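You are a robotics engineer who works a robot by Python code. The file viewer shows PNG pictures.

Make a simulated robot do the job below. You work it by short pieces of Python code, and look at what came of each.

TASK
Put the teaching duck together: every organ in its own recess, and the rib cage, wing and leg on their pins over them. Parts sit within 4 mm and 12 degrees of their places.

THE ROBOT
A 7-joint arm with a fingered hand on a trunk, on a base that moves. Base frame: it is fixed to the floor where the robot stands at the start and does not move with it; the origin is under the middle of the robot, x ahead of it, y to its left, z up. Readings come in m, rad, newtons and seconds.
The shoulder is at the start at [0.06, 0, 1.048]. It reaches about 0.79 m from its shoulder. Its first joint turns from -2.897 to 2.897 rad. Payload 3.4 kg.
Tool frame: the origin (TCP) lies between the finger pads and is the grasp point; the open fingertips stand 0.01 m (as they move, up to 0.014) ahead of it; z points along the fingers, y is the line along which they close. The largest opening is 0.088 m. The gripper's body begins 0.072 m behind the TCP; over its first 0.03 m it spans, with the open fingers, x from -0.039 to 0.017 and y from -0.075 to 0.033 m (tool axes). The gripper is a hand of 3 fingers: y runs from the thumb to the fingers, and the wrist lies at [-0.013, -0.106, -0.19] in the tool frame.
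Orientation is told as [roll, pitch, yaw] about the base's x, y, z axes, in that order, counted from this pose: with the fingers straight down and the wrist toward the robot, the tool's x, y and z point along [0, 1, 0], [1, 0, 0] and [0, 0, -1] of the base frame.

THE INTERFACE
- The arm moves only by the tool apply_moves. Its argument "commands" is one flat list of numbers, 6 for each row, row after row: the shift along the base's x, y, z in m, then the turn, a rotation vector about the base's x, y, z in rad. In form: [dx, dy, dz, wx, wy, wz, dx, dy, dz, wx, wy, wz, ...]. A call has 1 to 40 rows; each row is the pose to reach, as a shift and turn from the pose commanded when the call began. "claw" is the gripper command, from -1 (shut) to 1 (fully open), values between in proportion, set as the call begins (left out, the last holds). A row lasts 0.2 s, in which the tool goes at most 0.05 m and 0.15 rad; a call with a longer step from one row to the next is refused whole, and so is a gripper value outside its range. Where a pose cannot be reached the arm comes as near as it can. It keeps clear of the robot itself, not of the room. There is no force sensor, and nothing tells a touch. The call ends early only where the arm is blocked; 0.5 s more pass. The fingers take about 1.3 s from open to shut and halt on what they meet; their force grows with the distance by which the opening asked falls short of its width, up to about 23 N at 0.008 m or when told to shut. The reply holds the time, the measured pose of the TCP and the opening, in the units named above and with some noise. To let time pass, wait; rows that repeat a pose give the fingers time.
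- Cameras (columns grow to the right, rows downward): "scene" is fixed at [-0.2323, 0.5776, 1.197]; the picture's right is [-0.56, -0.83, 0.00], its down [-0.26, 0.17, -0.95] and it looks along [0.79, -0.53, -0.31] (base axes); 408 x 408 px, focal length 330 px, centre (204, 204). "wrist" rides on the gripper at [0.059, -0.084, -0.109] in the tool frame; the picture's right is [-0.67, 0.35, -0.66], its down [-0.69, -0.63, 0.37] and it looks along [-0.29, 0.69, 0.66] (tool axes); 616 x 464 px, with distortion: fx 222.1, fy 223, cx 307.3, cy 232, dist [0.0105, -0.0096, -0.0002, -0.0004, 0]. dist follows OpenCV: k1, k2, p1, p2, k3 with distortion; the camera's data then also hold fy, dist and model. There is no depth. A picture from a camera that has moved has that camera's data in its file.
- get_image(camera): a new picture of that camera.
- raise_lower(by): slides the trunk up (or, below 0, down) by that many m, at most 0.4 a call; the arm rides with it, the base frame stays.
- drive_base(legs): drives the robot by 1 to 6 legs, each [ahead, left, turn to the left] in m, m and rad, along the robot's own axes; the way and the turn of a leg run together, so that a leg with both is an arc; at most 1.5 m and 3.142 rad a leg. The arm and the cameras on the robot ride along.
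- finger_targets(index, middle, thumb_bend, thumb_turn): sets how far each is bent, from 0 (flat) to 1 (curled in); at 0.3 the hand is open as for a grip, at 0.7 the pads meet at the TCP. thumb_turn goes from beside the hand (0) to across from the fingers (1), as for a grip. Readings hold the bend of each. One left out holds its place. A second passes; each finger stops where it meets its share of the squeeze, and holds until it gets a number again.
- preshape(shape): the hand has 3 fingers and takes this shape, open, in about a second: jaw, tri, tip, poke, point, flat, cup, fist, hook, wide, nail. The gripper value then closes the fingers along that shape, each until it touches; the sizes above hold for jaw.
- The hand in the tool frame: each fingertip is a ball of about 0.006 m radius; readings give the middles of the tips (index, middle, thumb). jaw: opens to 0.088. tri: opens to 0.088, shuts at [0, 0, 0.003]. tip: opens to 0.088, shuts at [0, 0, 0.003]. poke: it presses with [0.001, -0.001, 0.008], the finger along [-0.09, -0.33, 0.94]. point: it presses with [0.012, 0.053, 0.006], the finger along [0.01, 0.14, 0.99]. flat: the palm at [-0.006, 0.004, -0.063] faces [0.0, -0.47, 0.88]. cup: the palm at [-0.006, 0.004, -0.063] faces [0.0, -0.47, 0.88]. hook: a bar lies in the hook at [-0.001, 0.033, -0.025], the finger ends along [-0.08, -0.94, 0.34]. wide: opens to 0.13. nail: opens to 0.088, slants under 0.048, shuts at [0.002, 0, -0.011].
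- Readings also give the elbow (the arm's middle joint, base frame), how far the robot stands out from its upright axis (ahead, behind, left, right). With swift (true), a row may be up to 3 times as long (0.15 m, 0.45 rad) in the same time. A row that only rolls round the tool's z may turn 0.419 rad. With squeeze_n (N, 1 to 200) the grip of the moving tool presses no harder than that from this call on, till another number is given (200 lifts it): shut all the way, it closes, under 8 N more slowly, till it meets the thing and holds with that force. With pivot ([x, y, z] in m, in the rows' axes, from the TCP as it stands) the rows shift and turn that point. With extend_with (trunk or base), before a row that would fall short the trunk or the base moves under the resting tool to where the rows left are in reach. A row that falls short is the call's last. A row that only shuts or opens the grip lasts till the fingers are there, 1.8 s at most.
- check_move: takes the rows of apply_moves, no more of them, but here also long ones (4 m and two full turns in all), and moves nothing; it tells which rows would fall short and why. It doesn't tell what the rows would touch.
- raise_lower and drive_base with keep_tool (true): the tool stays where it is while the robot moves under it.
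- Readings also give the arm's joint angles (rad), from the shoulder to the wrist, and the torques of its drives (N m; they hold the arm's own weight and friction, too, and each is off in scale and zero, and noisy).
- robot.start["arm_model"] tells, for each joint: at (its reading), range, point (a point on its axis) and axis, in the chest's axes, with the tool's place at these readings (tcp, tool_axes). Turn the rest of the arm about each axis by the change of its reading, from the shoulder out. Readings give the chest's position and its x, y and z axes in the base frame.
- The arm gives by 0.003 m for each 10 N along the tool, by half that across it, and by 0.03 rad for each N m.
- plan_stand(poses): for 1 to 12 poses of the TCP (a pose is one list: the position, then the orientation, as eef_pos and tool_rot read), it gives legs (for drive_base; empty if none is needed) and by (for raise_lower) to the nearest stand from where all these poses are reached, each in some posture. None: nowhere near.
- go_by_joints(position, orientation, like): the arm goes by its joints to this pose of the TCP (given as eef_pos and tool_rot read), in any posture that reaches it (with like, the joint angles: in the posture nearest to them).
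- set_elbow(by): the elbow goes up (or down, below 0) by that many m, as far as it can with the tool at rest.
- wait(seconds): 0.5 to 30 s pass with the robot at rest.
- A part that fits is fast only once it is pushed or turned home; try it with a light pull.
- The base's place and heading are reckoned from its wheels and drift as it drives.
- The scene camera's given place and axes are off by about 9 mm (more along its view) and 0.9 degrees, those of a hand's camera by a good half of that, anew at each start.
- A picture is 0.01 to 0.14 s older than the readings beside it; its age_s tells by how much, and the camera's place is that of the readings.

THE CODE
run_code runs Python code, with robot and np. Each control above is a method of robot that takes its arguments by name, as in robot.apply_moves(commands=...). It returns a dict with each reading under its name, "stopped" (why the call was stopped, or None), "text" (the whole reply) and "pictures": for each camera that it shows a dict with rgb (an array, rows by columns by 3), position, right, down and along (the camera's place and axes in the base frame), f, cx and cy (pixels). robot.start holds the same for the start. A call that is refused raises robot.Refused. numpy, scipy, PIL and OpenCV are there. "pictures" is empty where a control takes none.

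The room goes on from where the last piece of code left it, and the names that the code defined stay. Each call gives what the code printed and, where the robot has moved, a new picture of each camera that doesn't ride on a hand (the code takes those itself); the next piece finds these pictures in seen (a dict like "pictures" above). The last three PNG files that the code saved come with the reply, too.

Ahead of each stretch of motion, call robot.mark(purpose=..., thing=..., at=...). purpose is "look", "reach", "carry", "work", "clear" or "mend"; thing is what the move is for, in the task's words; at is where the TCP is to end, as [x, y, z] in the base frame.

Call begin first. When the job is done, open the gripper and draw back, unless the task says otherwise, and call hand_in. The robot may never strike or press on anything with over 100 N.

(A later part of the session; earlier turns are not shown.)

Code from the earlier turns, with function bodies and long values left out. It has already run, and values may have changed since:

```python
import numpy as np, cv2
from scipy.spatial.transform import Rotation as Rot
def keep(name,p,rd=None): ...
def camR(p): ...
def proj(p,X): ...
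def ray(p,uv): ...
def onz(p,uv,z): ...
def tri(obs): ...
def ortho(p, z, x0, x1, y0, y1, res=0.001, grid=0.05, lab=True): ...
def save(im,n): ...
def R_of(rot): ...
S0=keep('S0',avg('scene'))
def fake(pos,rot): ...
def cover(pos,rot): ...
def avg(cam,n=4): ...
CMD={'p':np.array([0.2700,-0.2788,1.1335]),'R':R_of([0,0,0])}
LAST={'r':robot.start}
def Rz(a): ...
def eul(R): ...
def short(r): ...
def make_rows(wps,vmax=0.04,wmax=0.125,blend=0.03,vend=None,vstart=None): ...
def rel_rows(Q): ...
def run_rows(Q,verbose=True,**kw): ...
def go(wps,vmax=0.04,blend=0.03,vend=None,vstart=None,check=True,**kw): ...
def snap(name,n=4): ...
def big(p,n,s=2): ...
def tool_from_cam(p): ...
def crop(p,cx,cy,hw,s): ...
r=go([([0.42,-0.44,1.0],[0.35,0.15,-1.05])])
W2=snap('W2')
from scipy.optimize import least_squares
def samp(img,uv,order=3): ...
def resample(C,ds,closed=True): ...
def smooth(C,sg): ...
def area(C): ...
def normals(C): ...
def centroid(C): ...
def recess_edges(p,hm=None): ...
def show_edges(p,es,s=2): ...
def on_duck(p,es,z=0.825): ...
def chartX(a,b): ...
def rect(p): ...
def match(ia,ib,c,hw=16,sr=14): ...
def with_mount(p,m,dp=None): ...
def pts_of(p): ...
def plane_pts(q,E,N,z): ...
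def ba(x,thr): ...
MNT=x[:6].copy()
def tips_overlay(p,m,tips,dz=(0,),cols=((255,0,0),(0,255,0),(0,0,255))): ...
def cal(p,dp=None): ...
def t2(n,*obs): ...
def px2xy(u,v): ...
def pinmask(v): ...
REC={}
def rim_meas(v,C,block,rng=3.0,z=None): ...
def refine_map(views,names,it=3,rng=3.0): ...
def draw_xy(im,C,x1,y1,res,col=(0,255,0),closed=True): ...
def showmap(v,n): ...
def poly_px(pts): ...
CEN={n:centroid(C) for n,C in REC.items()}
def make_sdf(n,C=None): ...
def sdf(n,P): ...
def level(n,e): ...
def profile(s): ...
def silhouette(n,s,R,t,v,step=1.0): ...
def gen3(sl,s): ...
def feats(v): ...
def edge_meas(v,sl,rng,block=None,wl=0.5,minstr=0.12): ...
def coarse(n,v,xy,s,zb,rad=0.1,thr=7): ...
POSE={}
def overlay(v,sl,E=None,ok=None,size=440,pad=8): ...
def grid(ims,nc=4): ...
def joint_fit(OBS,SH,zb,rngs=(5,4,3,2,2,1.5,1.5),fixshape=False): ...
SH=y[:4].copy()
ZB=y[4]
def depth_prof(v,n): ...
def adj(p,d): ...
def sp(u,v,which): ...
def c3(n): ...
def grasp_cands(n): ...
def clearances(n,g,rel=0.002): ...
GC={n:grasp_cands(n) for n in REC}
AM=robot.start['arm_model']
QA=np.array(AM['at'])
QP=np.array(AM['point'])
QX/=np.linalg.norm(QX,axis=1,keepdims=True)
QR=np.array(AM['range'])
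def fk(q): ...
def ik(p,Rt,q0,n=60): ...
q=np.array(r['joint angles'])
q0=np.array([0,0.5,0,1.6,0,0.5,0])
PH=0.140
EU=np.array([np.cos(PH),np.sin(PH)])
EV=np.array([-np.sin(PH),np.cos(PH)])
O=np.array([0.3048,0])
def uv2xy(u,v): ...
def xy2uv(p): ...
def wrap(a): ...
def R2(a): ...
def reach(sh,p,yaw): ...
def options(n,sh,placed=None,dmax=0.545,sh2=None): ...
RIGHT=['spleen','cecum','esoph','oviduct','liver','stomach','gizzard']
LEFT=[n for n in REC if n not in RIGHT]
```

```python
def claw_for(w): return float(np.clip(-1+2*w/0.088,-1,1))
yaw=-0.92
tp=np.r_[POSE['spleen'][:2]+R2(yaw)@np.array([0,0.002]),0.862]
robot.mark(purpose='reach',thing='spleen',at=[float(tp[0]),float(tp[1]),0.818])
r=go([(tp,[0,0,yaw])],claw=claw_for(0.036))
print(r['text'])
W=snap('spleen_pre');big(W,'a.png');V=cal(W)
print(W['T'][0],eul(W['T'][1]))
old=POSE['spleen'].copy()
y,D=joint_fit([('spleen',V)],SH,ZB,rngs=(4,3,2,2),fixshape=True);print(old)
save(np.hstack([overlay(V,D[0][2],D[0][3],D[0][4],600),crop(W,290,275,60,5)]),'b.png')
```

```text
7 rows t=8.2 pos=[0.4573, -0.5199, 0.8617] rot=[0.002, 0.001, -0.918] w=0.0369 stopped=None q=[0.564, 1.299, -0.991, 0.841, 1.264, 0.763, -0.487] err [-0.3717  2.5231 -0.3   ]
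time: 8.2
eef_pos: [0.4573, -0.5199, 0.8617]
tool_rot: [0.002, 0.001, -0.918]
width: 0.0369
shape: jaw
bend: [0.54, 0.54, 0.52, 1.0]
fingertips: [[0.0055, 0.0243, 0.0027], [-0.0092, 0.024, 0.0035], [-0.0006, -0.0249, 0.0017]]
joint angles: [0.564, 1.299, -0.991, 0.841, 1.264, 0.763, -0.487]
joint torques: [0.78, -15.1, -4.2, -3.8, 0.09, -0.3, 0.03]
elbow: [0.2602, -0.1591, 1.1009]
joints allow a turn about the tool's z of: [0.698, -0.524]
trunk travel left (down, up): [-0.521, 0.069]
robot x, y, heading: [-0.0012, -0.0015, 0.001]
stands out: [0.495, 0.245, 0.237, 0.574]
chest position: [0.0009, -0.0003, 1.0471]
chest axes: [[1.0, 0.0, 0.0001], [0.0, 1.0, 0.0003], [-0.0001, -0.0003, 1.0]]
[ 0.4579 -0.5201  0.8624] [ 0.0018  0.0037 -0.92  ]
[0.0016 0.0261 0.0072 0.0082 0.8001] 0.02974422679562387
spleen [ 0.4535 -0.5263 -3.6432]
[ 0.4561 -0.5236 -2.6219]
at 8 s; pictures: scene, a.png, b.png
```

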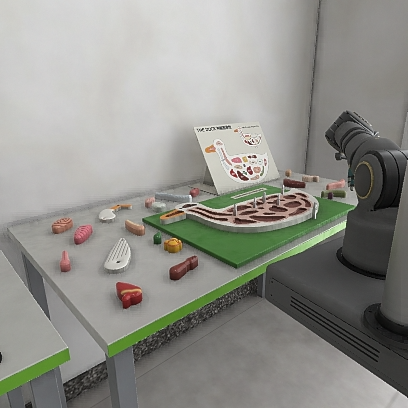

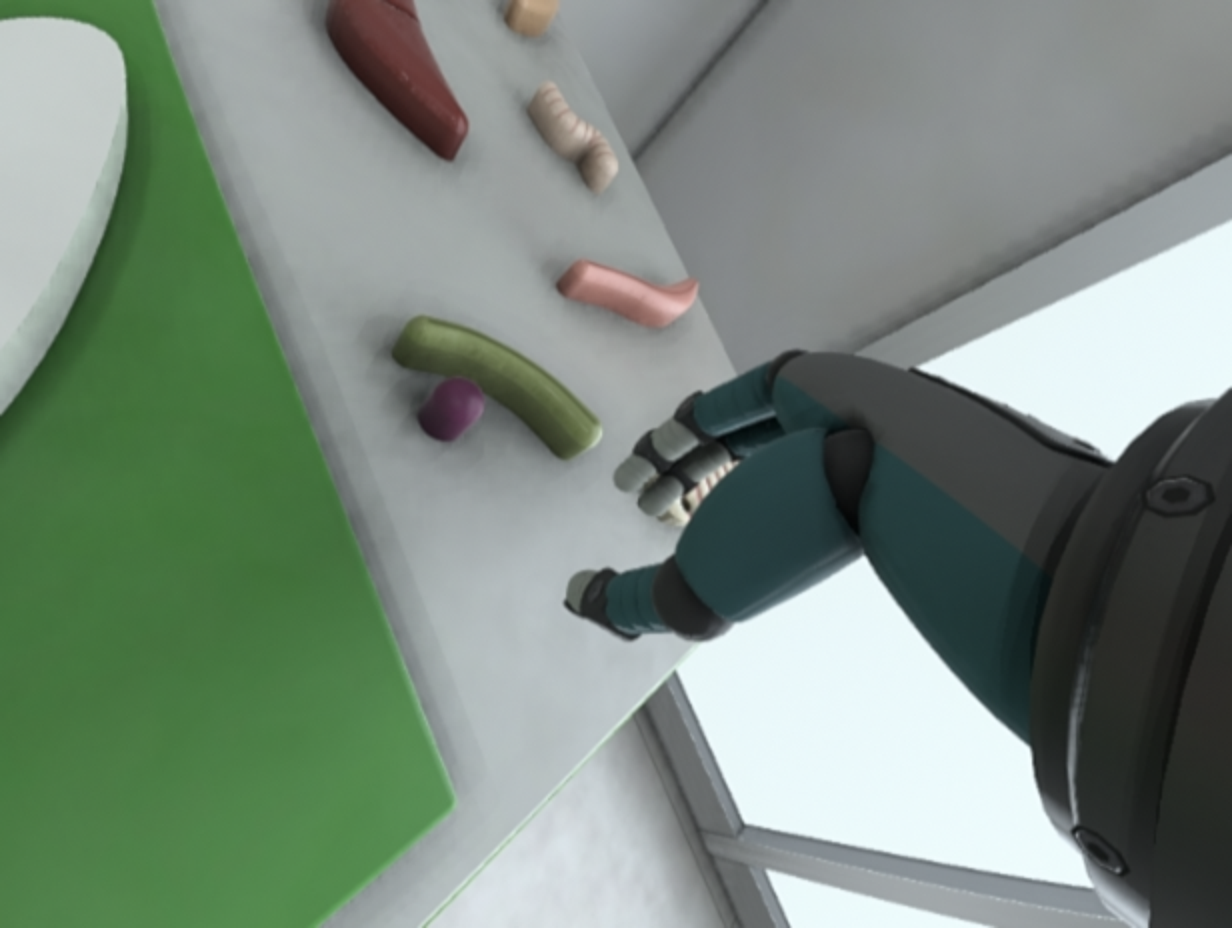

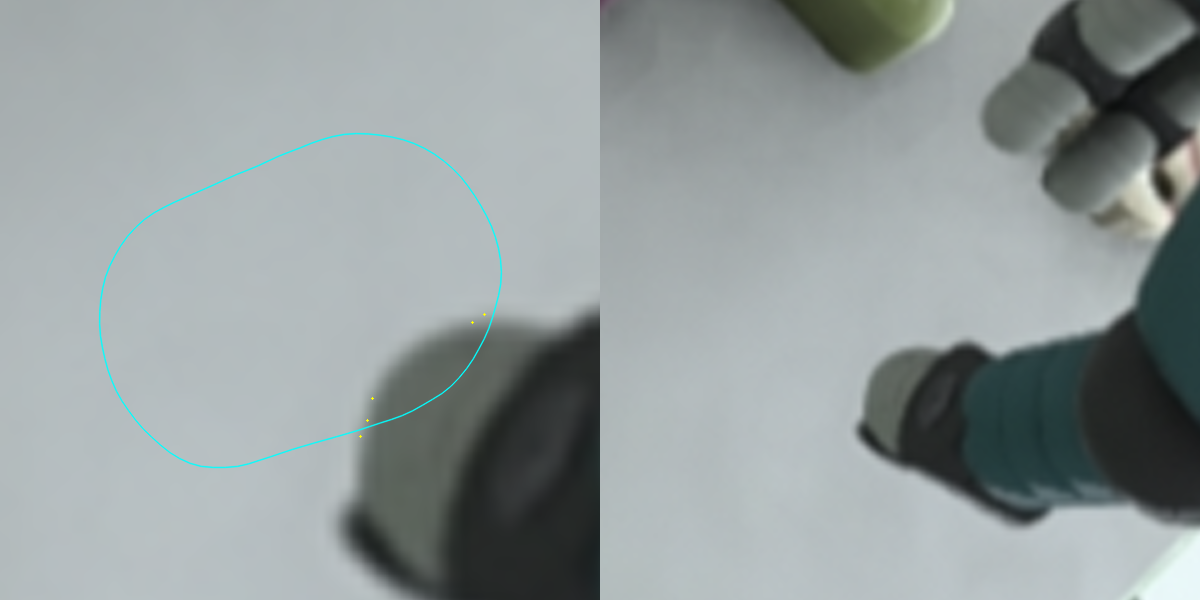

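```python
POSE['spleen']=old
S1=avg('scene',2)
a=np.hstack([crop(S0,335,195,30,10),crop(S1,335,195,30,10)]);save(a,'b.png')
im=cv2.resize(W['rgb'],None,fx=2,fy=2,interpolation=cv2.INTER_CUBIC)
for n in RIGHT:
    sl=silhouette(n,SH,Rz(POSE[n][2]),np.r_[POSE[n][:2],ZB],V)
    if sl: cv2.polylines(im,[((sl['u']+.25)*2).round().astype(np.int32)],True,(0,255,255),1)
save(im,'a.png')
print(onz(V,(226,204),0.81),onz(V,(226,204),0.813))
save(np.hstack([crop(W,226,204,25,12),crop(W2,299,265,20,15)]),'c.png')
```

```text
[ 0.529  -0.5012  0.81  ] [ 0.5275 -0.4996  0.813 ]
at 8 s; pictures: b.png, a.png, c.png
```

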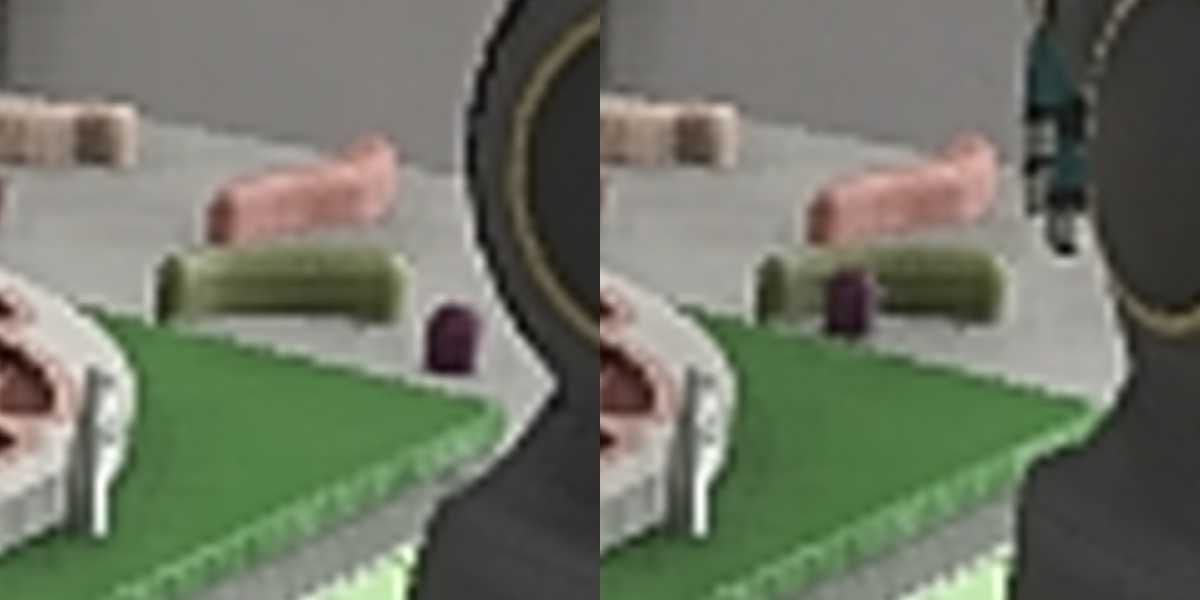

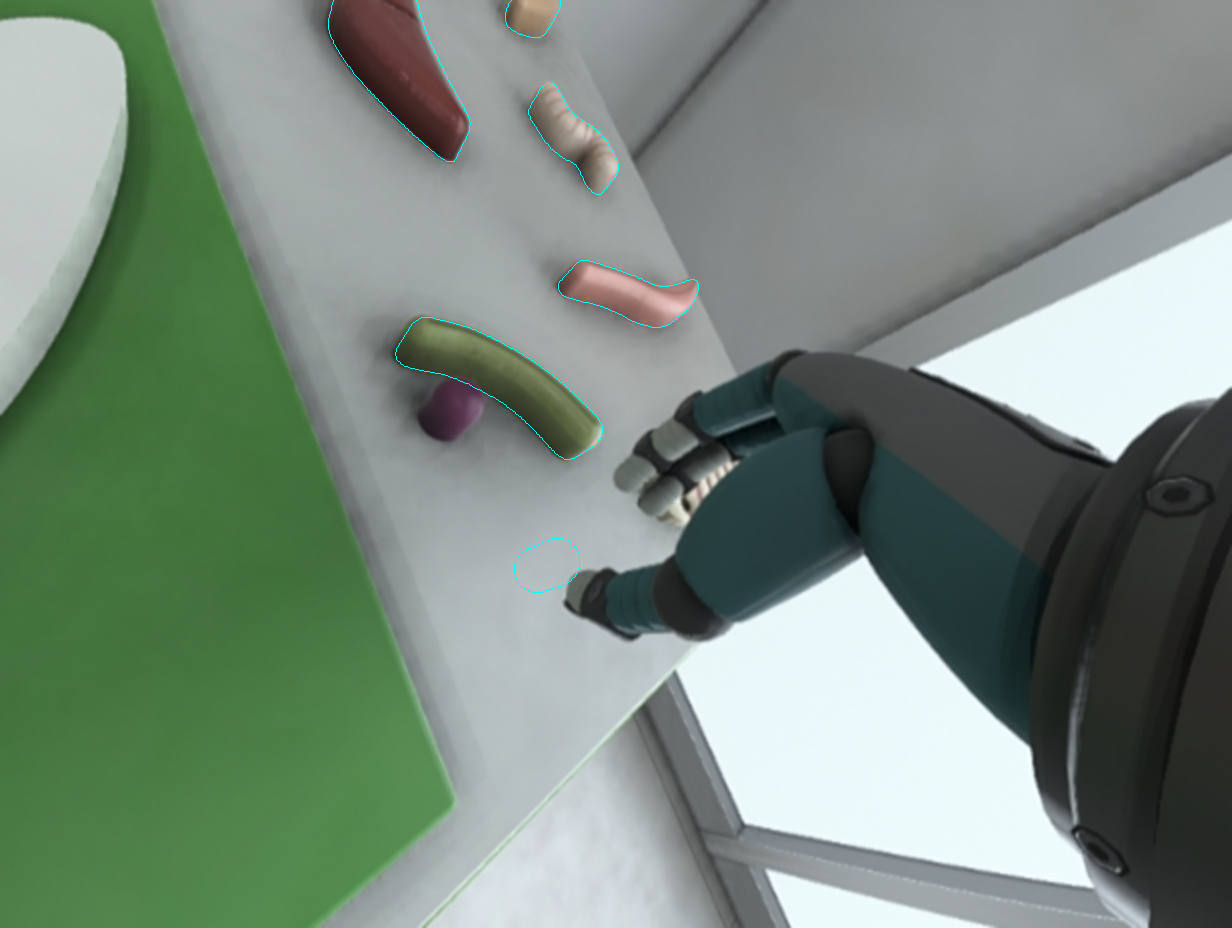

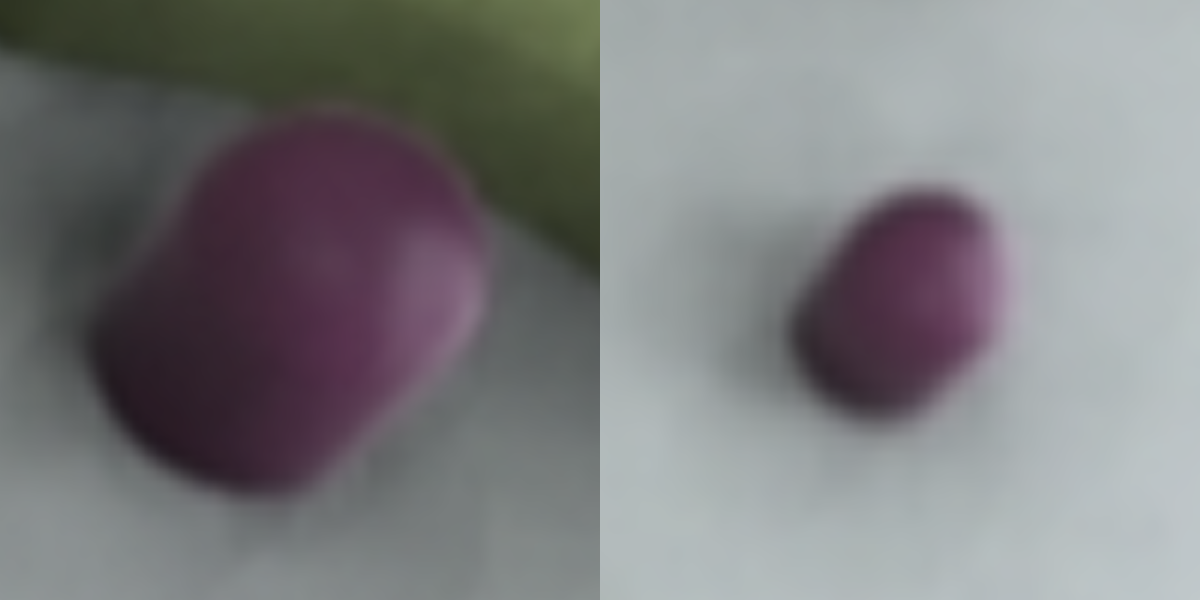

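```python
POSE['spleen']=np.array([0.5275,-0.4996,0.])
y,D=joint_fit([('spleen',V),('cecum',V),('esoph',V),('liver',V),('oviduct',V)],SH,ZB,rngs=(4,3,2,2),fixshape=True)
def leg_to(u,v,head=PH):
    x,y,h=LAST['r']['robot x, y, heading'];d=R2(-h)@(uv2xy(u,v)-np.array([x,y]));dh=head-h
    d=R2(-dh/2)@d/np.sinc(dh/2/np.pi);return [float(d[0]),float(d[1]),float(dh)]
sh=uv2xy(-0.21+0.061,-0.23)
for n in ('cecum','esoph','liver'):
    for o in options(n,sh,RIGHT,dmax=0.56)[:2]: print(n,np.round([o[0],o[1]['al'],o[1]['s'],o[1]['w'],*o[2:]],3))
L=leg_to(-0.21,-0.23);print(L)
robot.mark(purpose='reach',thing='blind gut',at=[0.54,-0.535,0.818])
r=robot.drive_base(legs=[L],keep_tool=True);LAST['r']=r;print(r['text'])
W=snap('afterdrive1');big(W,'a.png');V=cal(W);print(W['T'][0],eul(W['T'][1]))
```

```text
[0.0016 0.0261 0.0072 0.0082 0.8001] 0.15905619728013315
spleen [ 0.5283 -0.5     0.0845]
cecum [ 0.5388 -0.5334  1.6401]
esoph [ 0.618  -0.6716  1.2916]
liver [ 0.7455 -0.5225 -0.7808]
oviduct [ 0.7519 -0.6574  2.4184]
cecum [ 2.149  4.049  0.004  0.013 -0.594 -2.234  0.351  0.353  0.083]
cecum [ 2.198  4.119  0.006  0.013 -0.524 -2.164  0.353  0.349  0.083]
esoph [ 2.814  5.027  0.006  0.018  0.035 -1.257  0.538  0.515  0.055]
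esoph [ 2.853  5.027  0.004  0.018  0.035 -1.257  0.539  0.513  0.053]
liver [ 1.838  5.655  0.     0.044 -1.409 -0.628  0.551  0.271  0.065]
liver [ 1.866  5.655  0.002  0.044 -1.409 -0.628  0.553  0.273  0.064]
[0.11191470998532155, -0.264299578902706, 0.139]
time: 14.6
eef_pos: [0.4597, -0.5246, 0.8625]
tool_rot: [-0.002, 0.0, -0.917]
width: 0.0369
shape: jaw
bend: [0.54, 0.54, 0.52, 1.0]
fingertips: [[0.0055, 0.0243, 0.0027], [-0.0092, 0.024, 0.0035], [-0.0006, -0.0249, 0.0017]]
joint angles: [-0.195, 0.447, -1.175, 2.391, 1.93, 0.276, -1.602]
joint torques: [0.29, -4.91, -2.4, -3.99, 0.07, 0.05, 0.01]
elbow: [0.3203, -0.2378, 1.278]
trunk travel left (down, up): [-0.521, 0.069]
robot x, y, heading: [0.1336, -0.261, 0.139]
stands out: [0.322, 0.263, 0.276, 0.364]
chest position: [0.1329, -0.2572, 1.0472]
chest axes: [[0.9904, 0.1384, 0.0004], [-0.1384, 0.9904, -0.0004], [-0.0005, 0.0003, 1.0]]
[ 0.4616 -0.5236  0.8635] [-0.0019  0.001  -0.9159]
at 15 s; pictures: scene, a.png
```

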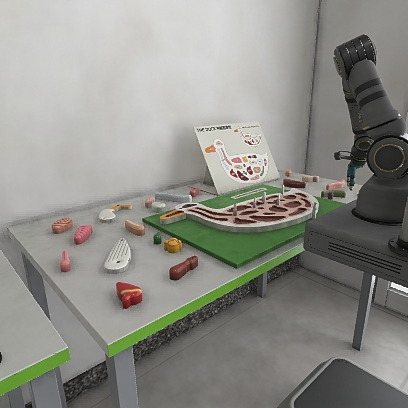

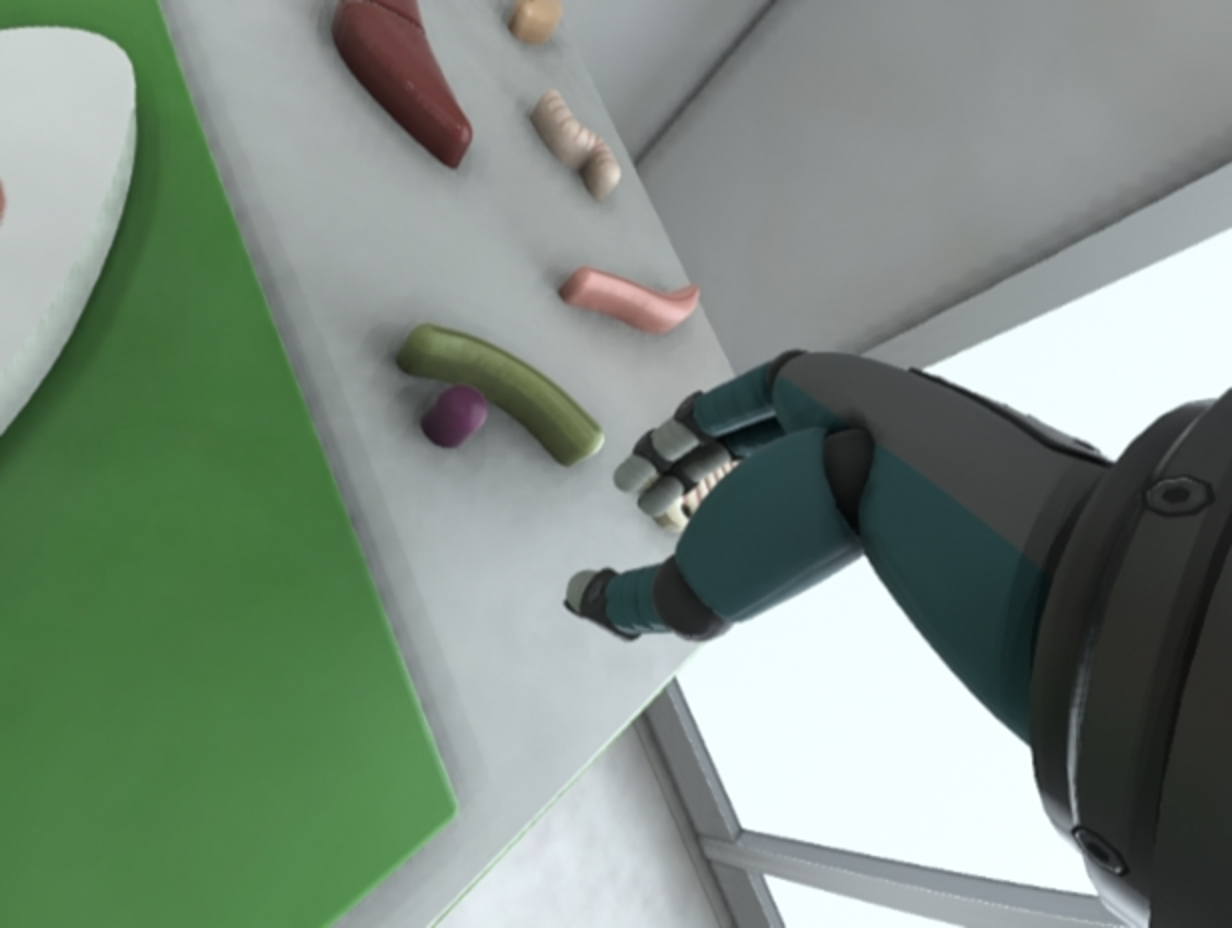

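```python
G={'t':np.zeros(3),'a':0.0}   # map -> odom
def m2o(p): return Rz(G['a'])@np.asarray(p,float)+G['t']
def o2m(p): return Rz(-G['a'])@(np.asarray(p,float)-G['t'])
def cal(p,dp=None):
    q={k:v for k,v in p.items() if k not in('L','F')}
    pt,Rt=tool_from_cam(p);q['T']=(o2m(pt),Rz(-G['a'])@Rt);return with_mount(q,MNT,dp)
def update_G(A,B):
    # A map points, B where they were seen (in the present map frame)
    A=np.array(A);B=np.array(B);a0,b0=A.mean(0),B.mean(0);a,b=A-a0,B-b0
    th=np.arctan2((a[:,0]*b[:,1]-a[:,1]*b[:,0]).sum(),(a*b).sum());t=b0-R2(th)@a0
    G['t']=m2o(np.r_[t,0]);G['a']+=th;print('G step',b0-a0,th,'res',(B-(A@R2(th).T+t)).round(4).tolist())
ns=['spleen','cecum','esoph','liver','oviduct'];P0={n:POSE[n].copy() for n in ns}
y,D=joint_fit([(n,V) for n in ns],SH,ZB,rngs=(6,4,3,2,2),fixshape=True)
update_G([P0[n][:2] for n in ns],[POSE[n][:2] for n in ns]);POSE.update(P0);print(G)
CMD['p']=np.array([0.4607,-0.5241,0.863]);CMD['R']=R_of([0,0,-0.917]);CMD['yaw']=-0.917
def toolview(p):
    q=dict(p);q['T']=(np.zeros(3),np.eye(3));return with_mount(q,MNT)
def side(p,x):
    Y,Z=np.meshgrid(np.arange(-0.075,0.075,0.0002),np.arange(-0.09,0.02,0.0002));uv=proj(toolview(p),np.stack([0*Y+x,Y,Z],-1)).astype(np.float32)
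    im=cv2.remap(p['rgb'],uv[...,0],uv[...,1],cv2.INTER_CUBIC);im[::50]=(0,200,200);im[:,25::50]=(0,200,200);im[450]=(255,0,0);im[:,375]=(255,0,0);return im
save(np.vstack([np.hstack([side(W,0),side(W,0.006)]),np.hstack([side(W2,0),side(W2,0.006)])]),'a.png')
```

```text
[0.0016 0.0261 0.0072 0.0082 0.8001] 0.1588500768899595
spleen [ 0.5292 -0.5048 -0.1541]
cecum [ 0.5396 -0.538   1.6389]
esoph [ 0.6184 -0.6761  1.291 ]
liver [ 0.746  -0.5274 -0.7834]
oviduct [ 0.7519 -0.6621  2.4109]
G step [ 0.0005 -0.0047] -0.0017069611442058845 res [[0.0002, -0.0002], [0.0002, -0.0001], [0.0001, 0.0002], [-0.0001, -0.0001], [-0.0004, 0.0002]]
{'t': array([ 0.0015, -0.0036,  0.    ]), 'a': np.float64(-0.0017069611442058845)}
at 15 s; pictures: a.png
```

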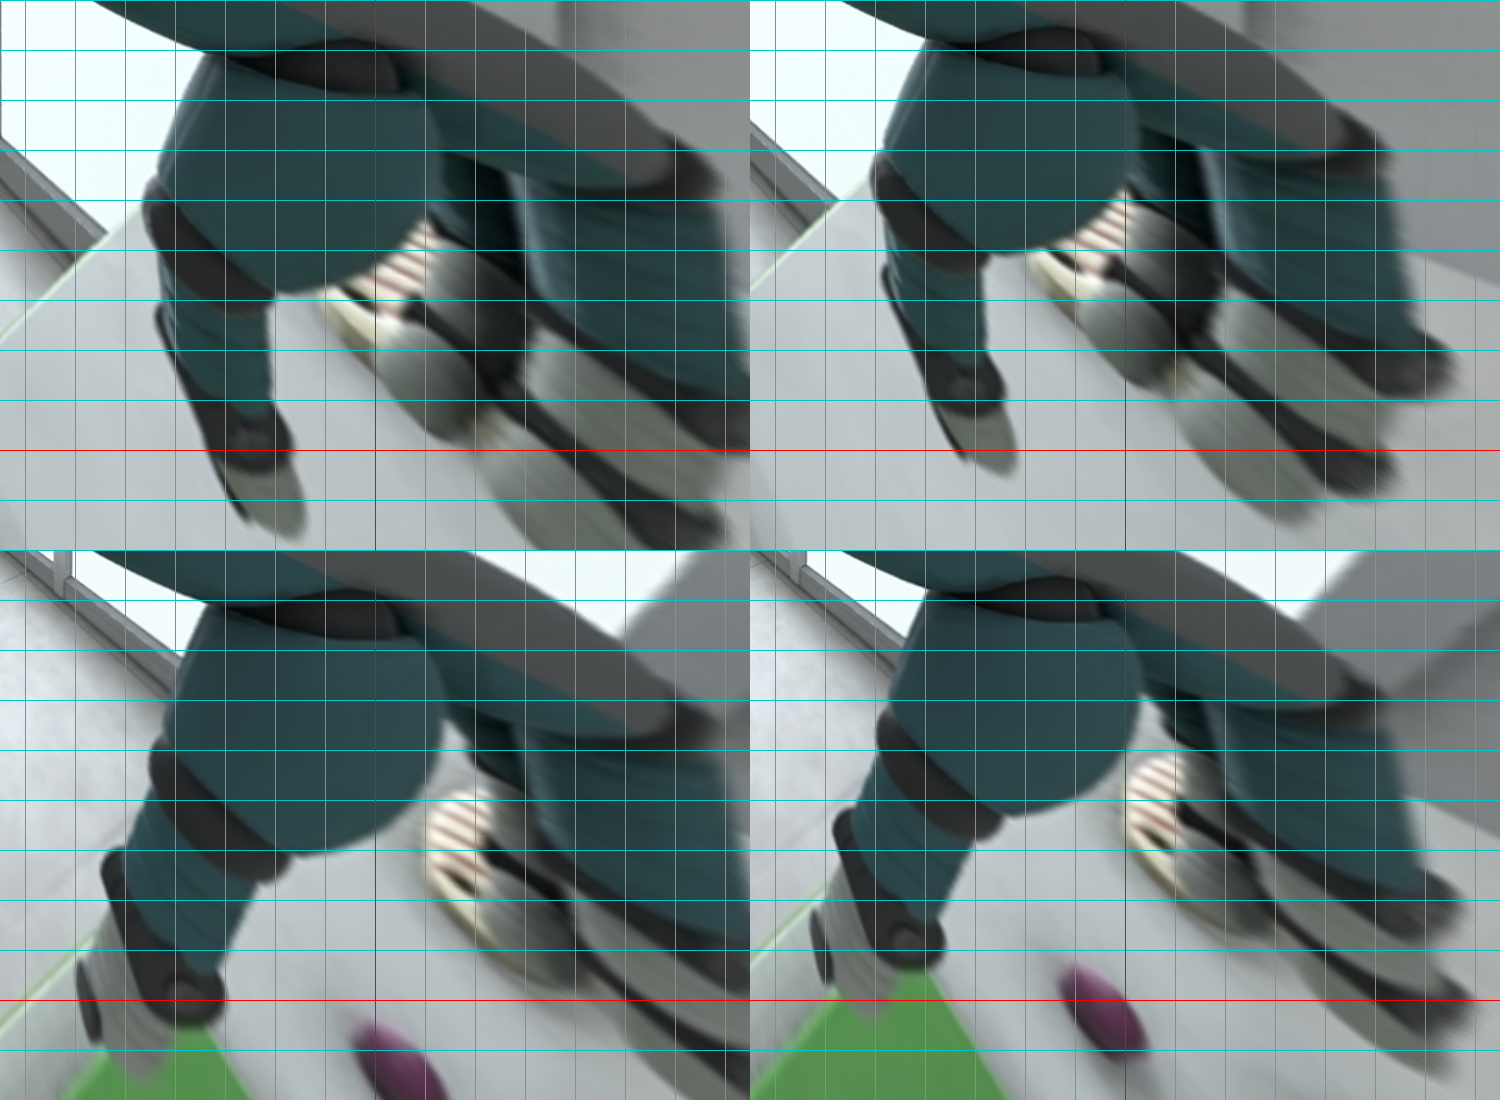

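```python
BIAS=[]
def tool_est(p):
    """tool pose in the map frame: blend of camera data, reading and command"""
    pc,Rc=tool_from_cam(p);pr,Rr=p['eef'],R_of(p['rot']);pm,Rm=p['cmd']
    pos=0.5*pc+0.3*pr+0.2*pm
    R=Rot.from_matrix([Rc,Rr,Rm]).mean([0.55,0.25,0.2]).as_matrix()
    return o2m(pos),Rz(-G['a'])@R
def handmask(p,pad=0.0):
    q=toolview(p);m=np.zeros((464,616),np.uint8);T=np.array(p['rd']['fingertips'])
    rs=np.random.RandomState(0).randn(150,3);rs/=np.linalg.norm(rs,axis=1,keepdims=True)
    def cap(a,ra,b,rb):
        uv=proj(q,np.vstack([a+(ra+pad)*rs,b+(rb+pad)*rs]));cv2.fillPoly(m,[cv2.convexHull(uv.round().astype(np.int32))],255)
    th=T[2];j=np.array([0,-0.027+0.15*(th[1]+0.025),-0.034]);k=th+[0,-0.002,-0.014]
    cap(th,0.0072,k,0.0088);cap(k,0.0088,j,0.0105)
    for t in T[:2]:
        k=np.array([t[0]*1.3,0.55*t[1]+0.024,-0.022]);cap(t,0.007,k,0.0085);cap(k,0.0085,np.array([t[0]*1.8,0.04,-0.055]),0.01)
    cv2.fillPoly(m,[(np.array([(672,545),(690,495),(740,445),(790,345),(910,362),(1110,450),(1232,395),(1232,928),(1155,928),(1040,775),(1030,735),(940,665),(865,555),(722,630)])/2).round().astype(np.int32)],255)
    return cv2.dilate(m,np.ones((3,3),np.uint8))
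def view(p):
    q={k:v for k,v in p.items() if k not in('L','F')};q['T']=tool_est(p);q=with_mount(q,MNT);q['hm']=handmask(p);return q
def mgo(wps,**kw): return go([(m2o(p),[e[0],e[1],e[2]+G['a']]) for p,e in wps],**kw)
def cur():
    e=eul(Rz(-G['a'])@CMD['R']);e[2]+=2*np.pi*np.round((CMD['yaw']-e[2])/2/np.pi);return o2m(CMD['p']),e
def shoulder():
    c=o2m(LAST['r']['chest position']);h=LAST['r']['robot x, y, heading'][2]-G['a'];return c[:2]+0.061*np.array([np.cos(h),np.sin(h)])
HG=0.018   # TCP above the part's underside
def grasp_pose(n,g,yref):
    th=POSE[n][2];y=yref+wrap(g['al']+th-yref);return np.r_[POSE[n][:2]+R2(th)@g['c'],ZB+HG],y
def fit_table(n,V,alts=(0,),rngs=(6,4,3,2,1.5),start=None):
    res=[]
    for da in alts:
        y=(POSE[n] if start is None else np.array(start))+[0,0,da]
        for rng in rngs:
            sl=silhouette(n,SHP.get(n,SH),Rz(y[2]),np.r_[y[:2],ZB],V);E,ok,w=edge_meas(V,sl,rng,V['hm']);X=gen3(sl,SHP.get(n,SH))
            f=lambda y:np.r_[(((proj(V,X@Rz(y[2]).T+np.r_[y[:2],ZB])-E)*sl['n']).sum(1)*w)[ok]/0.5,(y[2]-y0)/0.5]
            y0=y[2];s=least_squares(f,y,loss='cauchy',x_scale=[0.001,0.001,0.02]);y=s.x
        vis=(samp(V['hm'],sl['u'],0)==0);d=np.where(ok,abs(((proj(V,X@Rz(y[2]).T+np.r_[y[:2],ZB])-E)*sl['n']).sum(1)),1.5)[vis]
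        res.append((np.minimum(d,1.5).mean(),y,sl,E,ok))
    res.sort(key=lambda r:r[0]);print(n,'fit',[(round(r[0],2),r[1].round(4).tolist()) for r in res],'moved mm',((res[0][1]-POSE[n])*1000).round(1))
    POSE[n]=res[0][1];return res[0]
SHP={}
def masked(V):
    q=dict(V);im=V['rgb'].copy();cs=cv2.findContours(V['hm'],cv2.RETR_LIST,cv2.CHAIN_APPROX_NONE)[0];cv2.drawContours(im,cs,-1,(255,0,0),1);q['rgb']=im;return q
JOB={}
def choose(n,k=0,placed=None,dmax=0.555,filt=None):
    o=[x for x in options(n,shoulder(),placed,dmax) if filt is None or filt(x)][k]
    g=o[1];JOB.clear();JOB.update(n=n,g=g,y1=o[2],y2=o[3]);print(n,'al %.2f s %.3f w %.3f cost %.1f dif %.4f yaws %.2f %.2f wrist %.2f %.2f clear %.4f'%(g['al'],g['s'],g['w'],g['cost'],g['dif'],*o[2:]),np.round(g['ns'],2),{m:round(float(d),4) for m,d in g['cl'].items()})
DONE=[]
choose('cecum',placed=DONE)
p,yw=grasp_pose('cecum',JOB['g'],JOB['y1'])
robot.mark(purpose='reach',thing='blind gut',at=m2o(p).tolist())
r=mgo([(p+[0,0,0.036],[0,0,yw])],claw=claw_for(JOB['g']['w']+0.016))
W=snap('cecum_pre');V=view(W);res=fit_table('cecum',V);res2=fit_table('spleen',V)
print(W['T'] if 'T' in W else tool_from_cam(W)[0]-CMD['p'])
big(masked(V),'a.png');save(overlay(V,*res[2:],700),'b.png')
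```

```text
cecum al 4.05 s 0.004 w 0.013 cost 0.2 dif -0.0003 yaws -0.59 -2.23 wrist 0.35 0.35 clear 0.0828 [ 0.11 -0.03  0.  ] {'intestine': 0.0052, 'pin': 0.0828}
5 rows t=16.0 pos=[0.5443, -0.5358, 0.8553] rot=[-0.005, 0.006, -0.598] w=0.0282 stopped=None q=[0.026, 0.661, -0.963, 2.075, 1.731, 0.497, -1.522] err [-0.8995  1.2297  1.2144]
cecum fit [(np.float64(0.35), [0.5369, -0.5339, 1.6318])] moved mm [-1.9 -0.6 -8.3]
spleen fit [(np.float64(0.41), [0.5263, -0.5005, 0.051])] moved mm [ -2.   -0.5 -33.5]
[0.     0.0002 0.0007]
at 16 s; pictures: scene, a.png, b.png
```

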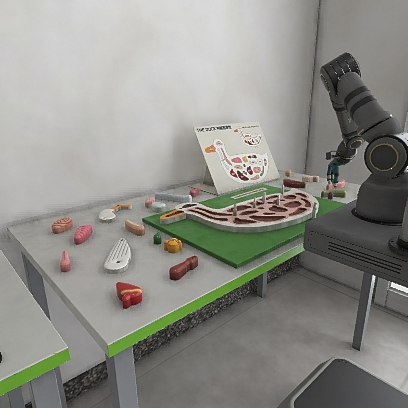

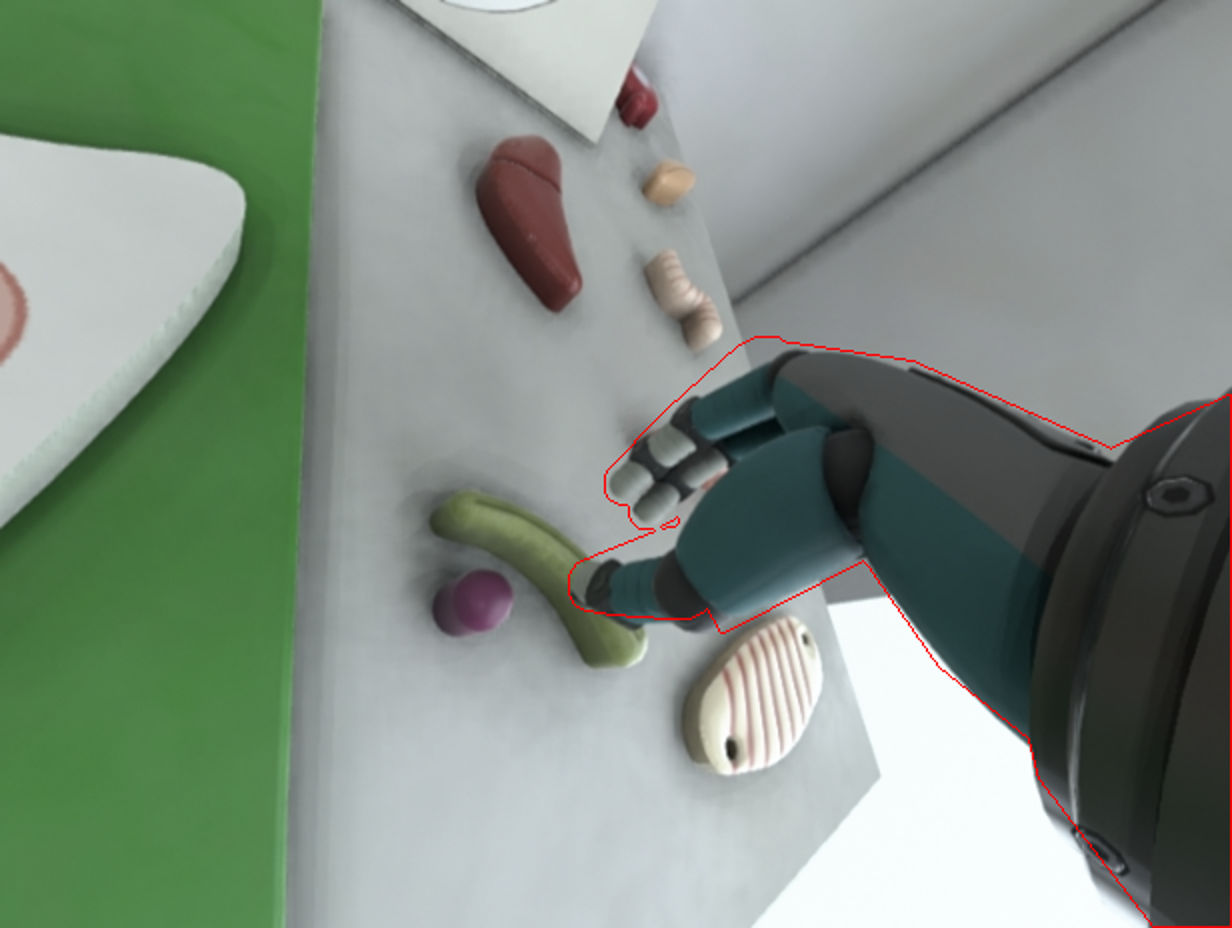

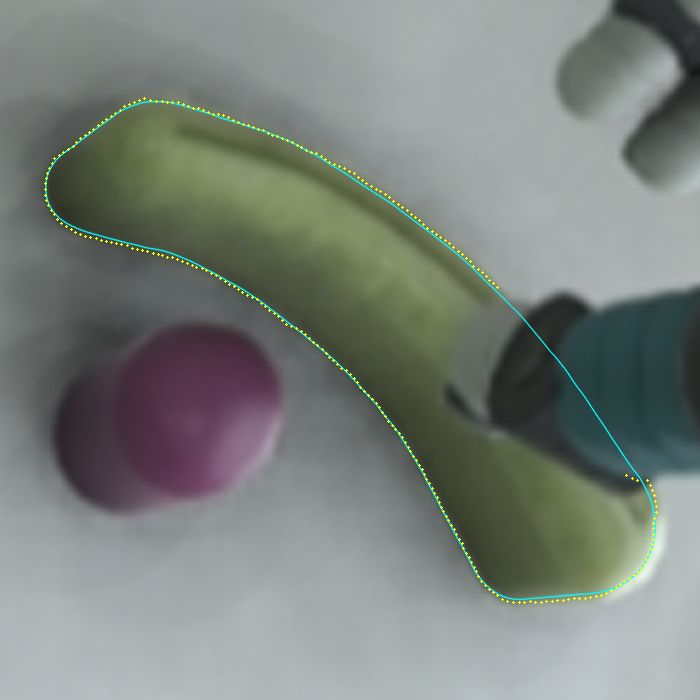

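```python
print(eul(tool_from_cam(W)[1]),W['rot'])
def handmask(p,pad=0.0):
    q=toolview(p);m=np.zeros((464,616),np.uint8);T=np.array(p['rd']['fingertips'])
    rs=np.random.RandomState(0).randn(150,3);rs/=np.linalg.norm(rs,axis=1,keepdims=True)
    def cap(a,ra,b,rb):
        uv=proj(q,np.vstack([a+(ra+pad)*rs,b+(rb+pad)*rs]));cv2.fillPoly(m,[cv2.convexHull(uv.round().astype(np.int32))],255)
    th=T[2];j=np.array([0,-0.031+0.1*(th[1]+0.025),-0.034]);k=np.array([0,min(th[1]-0.002,0.75*th[1]-0.012),-0.014])
    cap(th,0.0072,k,0.0092);cap(k,0.0092,j,0.0105)
    for t in T[:2]:
        k=np.array([t[0]*1.2,0.55*t[1]+0.022,-0.022]);cap(t,0.0066,k,0.008);cap(k,0.008,np.array([t[0]*1.5,0.038,-0.055]),0.009)
    cv2.fillPoly(m,[(np.array([(672,545),(690,495),(740,445),(790,345),(910,362),(1110,450),(1232,395),(1232,928),(1135,928),(1030,785),(1025,735),(940,665),(865,555),(722,635)])/2).round().astype(np.int32)],255)
    return cv2.dilate(m,np.ones((3,3),np.uint8))
def tool_est(p):
    pc,Rc=tool_from_cam(p);pr,Rr=p['eef'],R_of(p['rot']);pm,Rm=p['cmd']
    pos=0.55*pc+0.35*pr+0.1*pm
    R=Rot.from_matrix([Rc,Rr]).mean([0.65,0.35]).as_matrix()
    return o2m(pos),Rz(-G['a'])@R
def fit_hand(n,V,R0,t0,rngs=(5,3,2,1.5,1.5),sig=(0.004,0.004,0.0004,0.01,0.01,0.2),wl=0.5,extra=None):
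    """6-dof fit in the map frame about (R0,t0); turn about the grip point"""
    s_=SHP.get(n,SH);pv=V['T'][0];d=np.zeros(6);sig=np.array(sig)
    def RT(d): Rd=Rot.from_rotvec(d[3:]).as_matrix();return Rd@R0,Rd@(t0-pv)+pv+d[:3]
    bl=V['hm'] if extra is None else V['hm']|extra
    for rng in rngs:
        sl=silhouette(n,s_,*RT(d),V);E,ok,w=edge_meas(V,sl,rng,bl,wl);X=gen3(sl,s_)
        def f(z):
            R,t=RT(z[:6]);r=((((proj(V,X@R.T+t)-E)*sl['n']).sum(1)+z[6])*w)[ok]/0.5;r=np.sign(r)*np.sqrt(np.log1p(r*r))*0.5
            return np.r_[r,z[:6]/sig,z[6]/0.3]
        s=least_squares(f,np.r_[d,0],x_scale=[0.001]*3+[0.02]*3+[0.3]);d=s.x[:6]
    R,t=RT(d);e=((proj(V,X@R.T+t)-E)*sl['n']).sum(1)[ok]
    print('in hand: d mm',(d[:3]*1000).round(2),'deg',np.degrees(d[3:]).round(2),'grow px %.2f'%s.x[6],'med %.2f'%np.median(abs(e+s.x[6])),ok.sum(),'of',len(ok))
    return R,t,silhouette(n,s_,R,t,V),E,ok
def grip(V,squeeze=10):
    n,g=JOB['n'],JOB['g'];p,yw=grasp_pose(n,g,JOB['y1']);JOB['y1']=yw
    off=V['T'][0]-cur()[0]
    mgo([(p-0.6*off,[0,0,yw])],vmax=0.02,vend=0.004)
    r=robot.apply_moves(commands=[0.]*6,claw=-1,squeeze_n=squeeze);LAST['r']=r;print(short(r),r['fingertips'],'expected w %.4f'%g['w'])
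    W=snap(n+'_grip');V=view(W);print('tool-target mm',((V['T'][0]-p)*1000).round(1),eul(V['T'][1]).round(4))
    R,t,sl,E,ok=fit_hand(n,V,Rz(POSE[n][2]),np.r_[POSE[n][:2],ZB]);pt,Rt=V['T']
    JOB['Rh'],JOB['th']=Rt.T@R,Rt.T@(t-pt);JOB['w']=r['width']
    return V,overlay(masked(V),sl,E,ok,700,pad=20)
V,im=grip(V);save(im,'b.png');big(V,'a.png')
```

```text
[-0.0063  0.0066 -0.6   ] [-0.005  0.006 -0.598]
3 rows t=17.0 pos=[0.5422, -0.5381, 0.8185] rot=[-0.004, -0.005, -0.607] w=0.0283 stopped=None q=[0.075, 0.775, -0.902, 2.073, 1.976, 0.532, -1.703] err [-1.2243 -0.1613  0.8525]
t=18.5 pos=[0.5419, -0.538, 0.818] rot=[-0.004, -0.005, -0.607] w=0.0105 stopped=None q=[0.075, 0.775, -0.902, 2.075, 1.979, 0.534, -1.705] [[0.0049, 0.0093, 0.0031], [-0.0089, 0.009, 0.0028], [0.0, -0.0135, 0.0022]] expected w 0.0131
tool-target mm [-0.3  0.2  0.1] [-0.0037 -0.0042 -0.606 ]
in hand: d mm [-1.9   1.3   0.32] deg [-0.23  0.81 -0.71] grow px 0.37 med 0.29 232 of 364
at 19 s; pictures: scene, b.png, a.png
```

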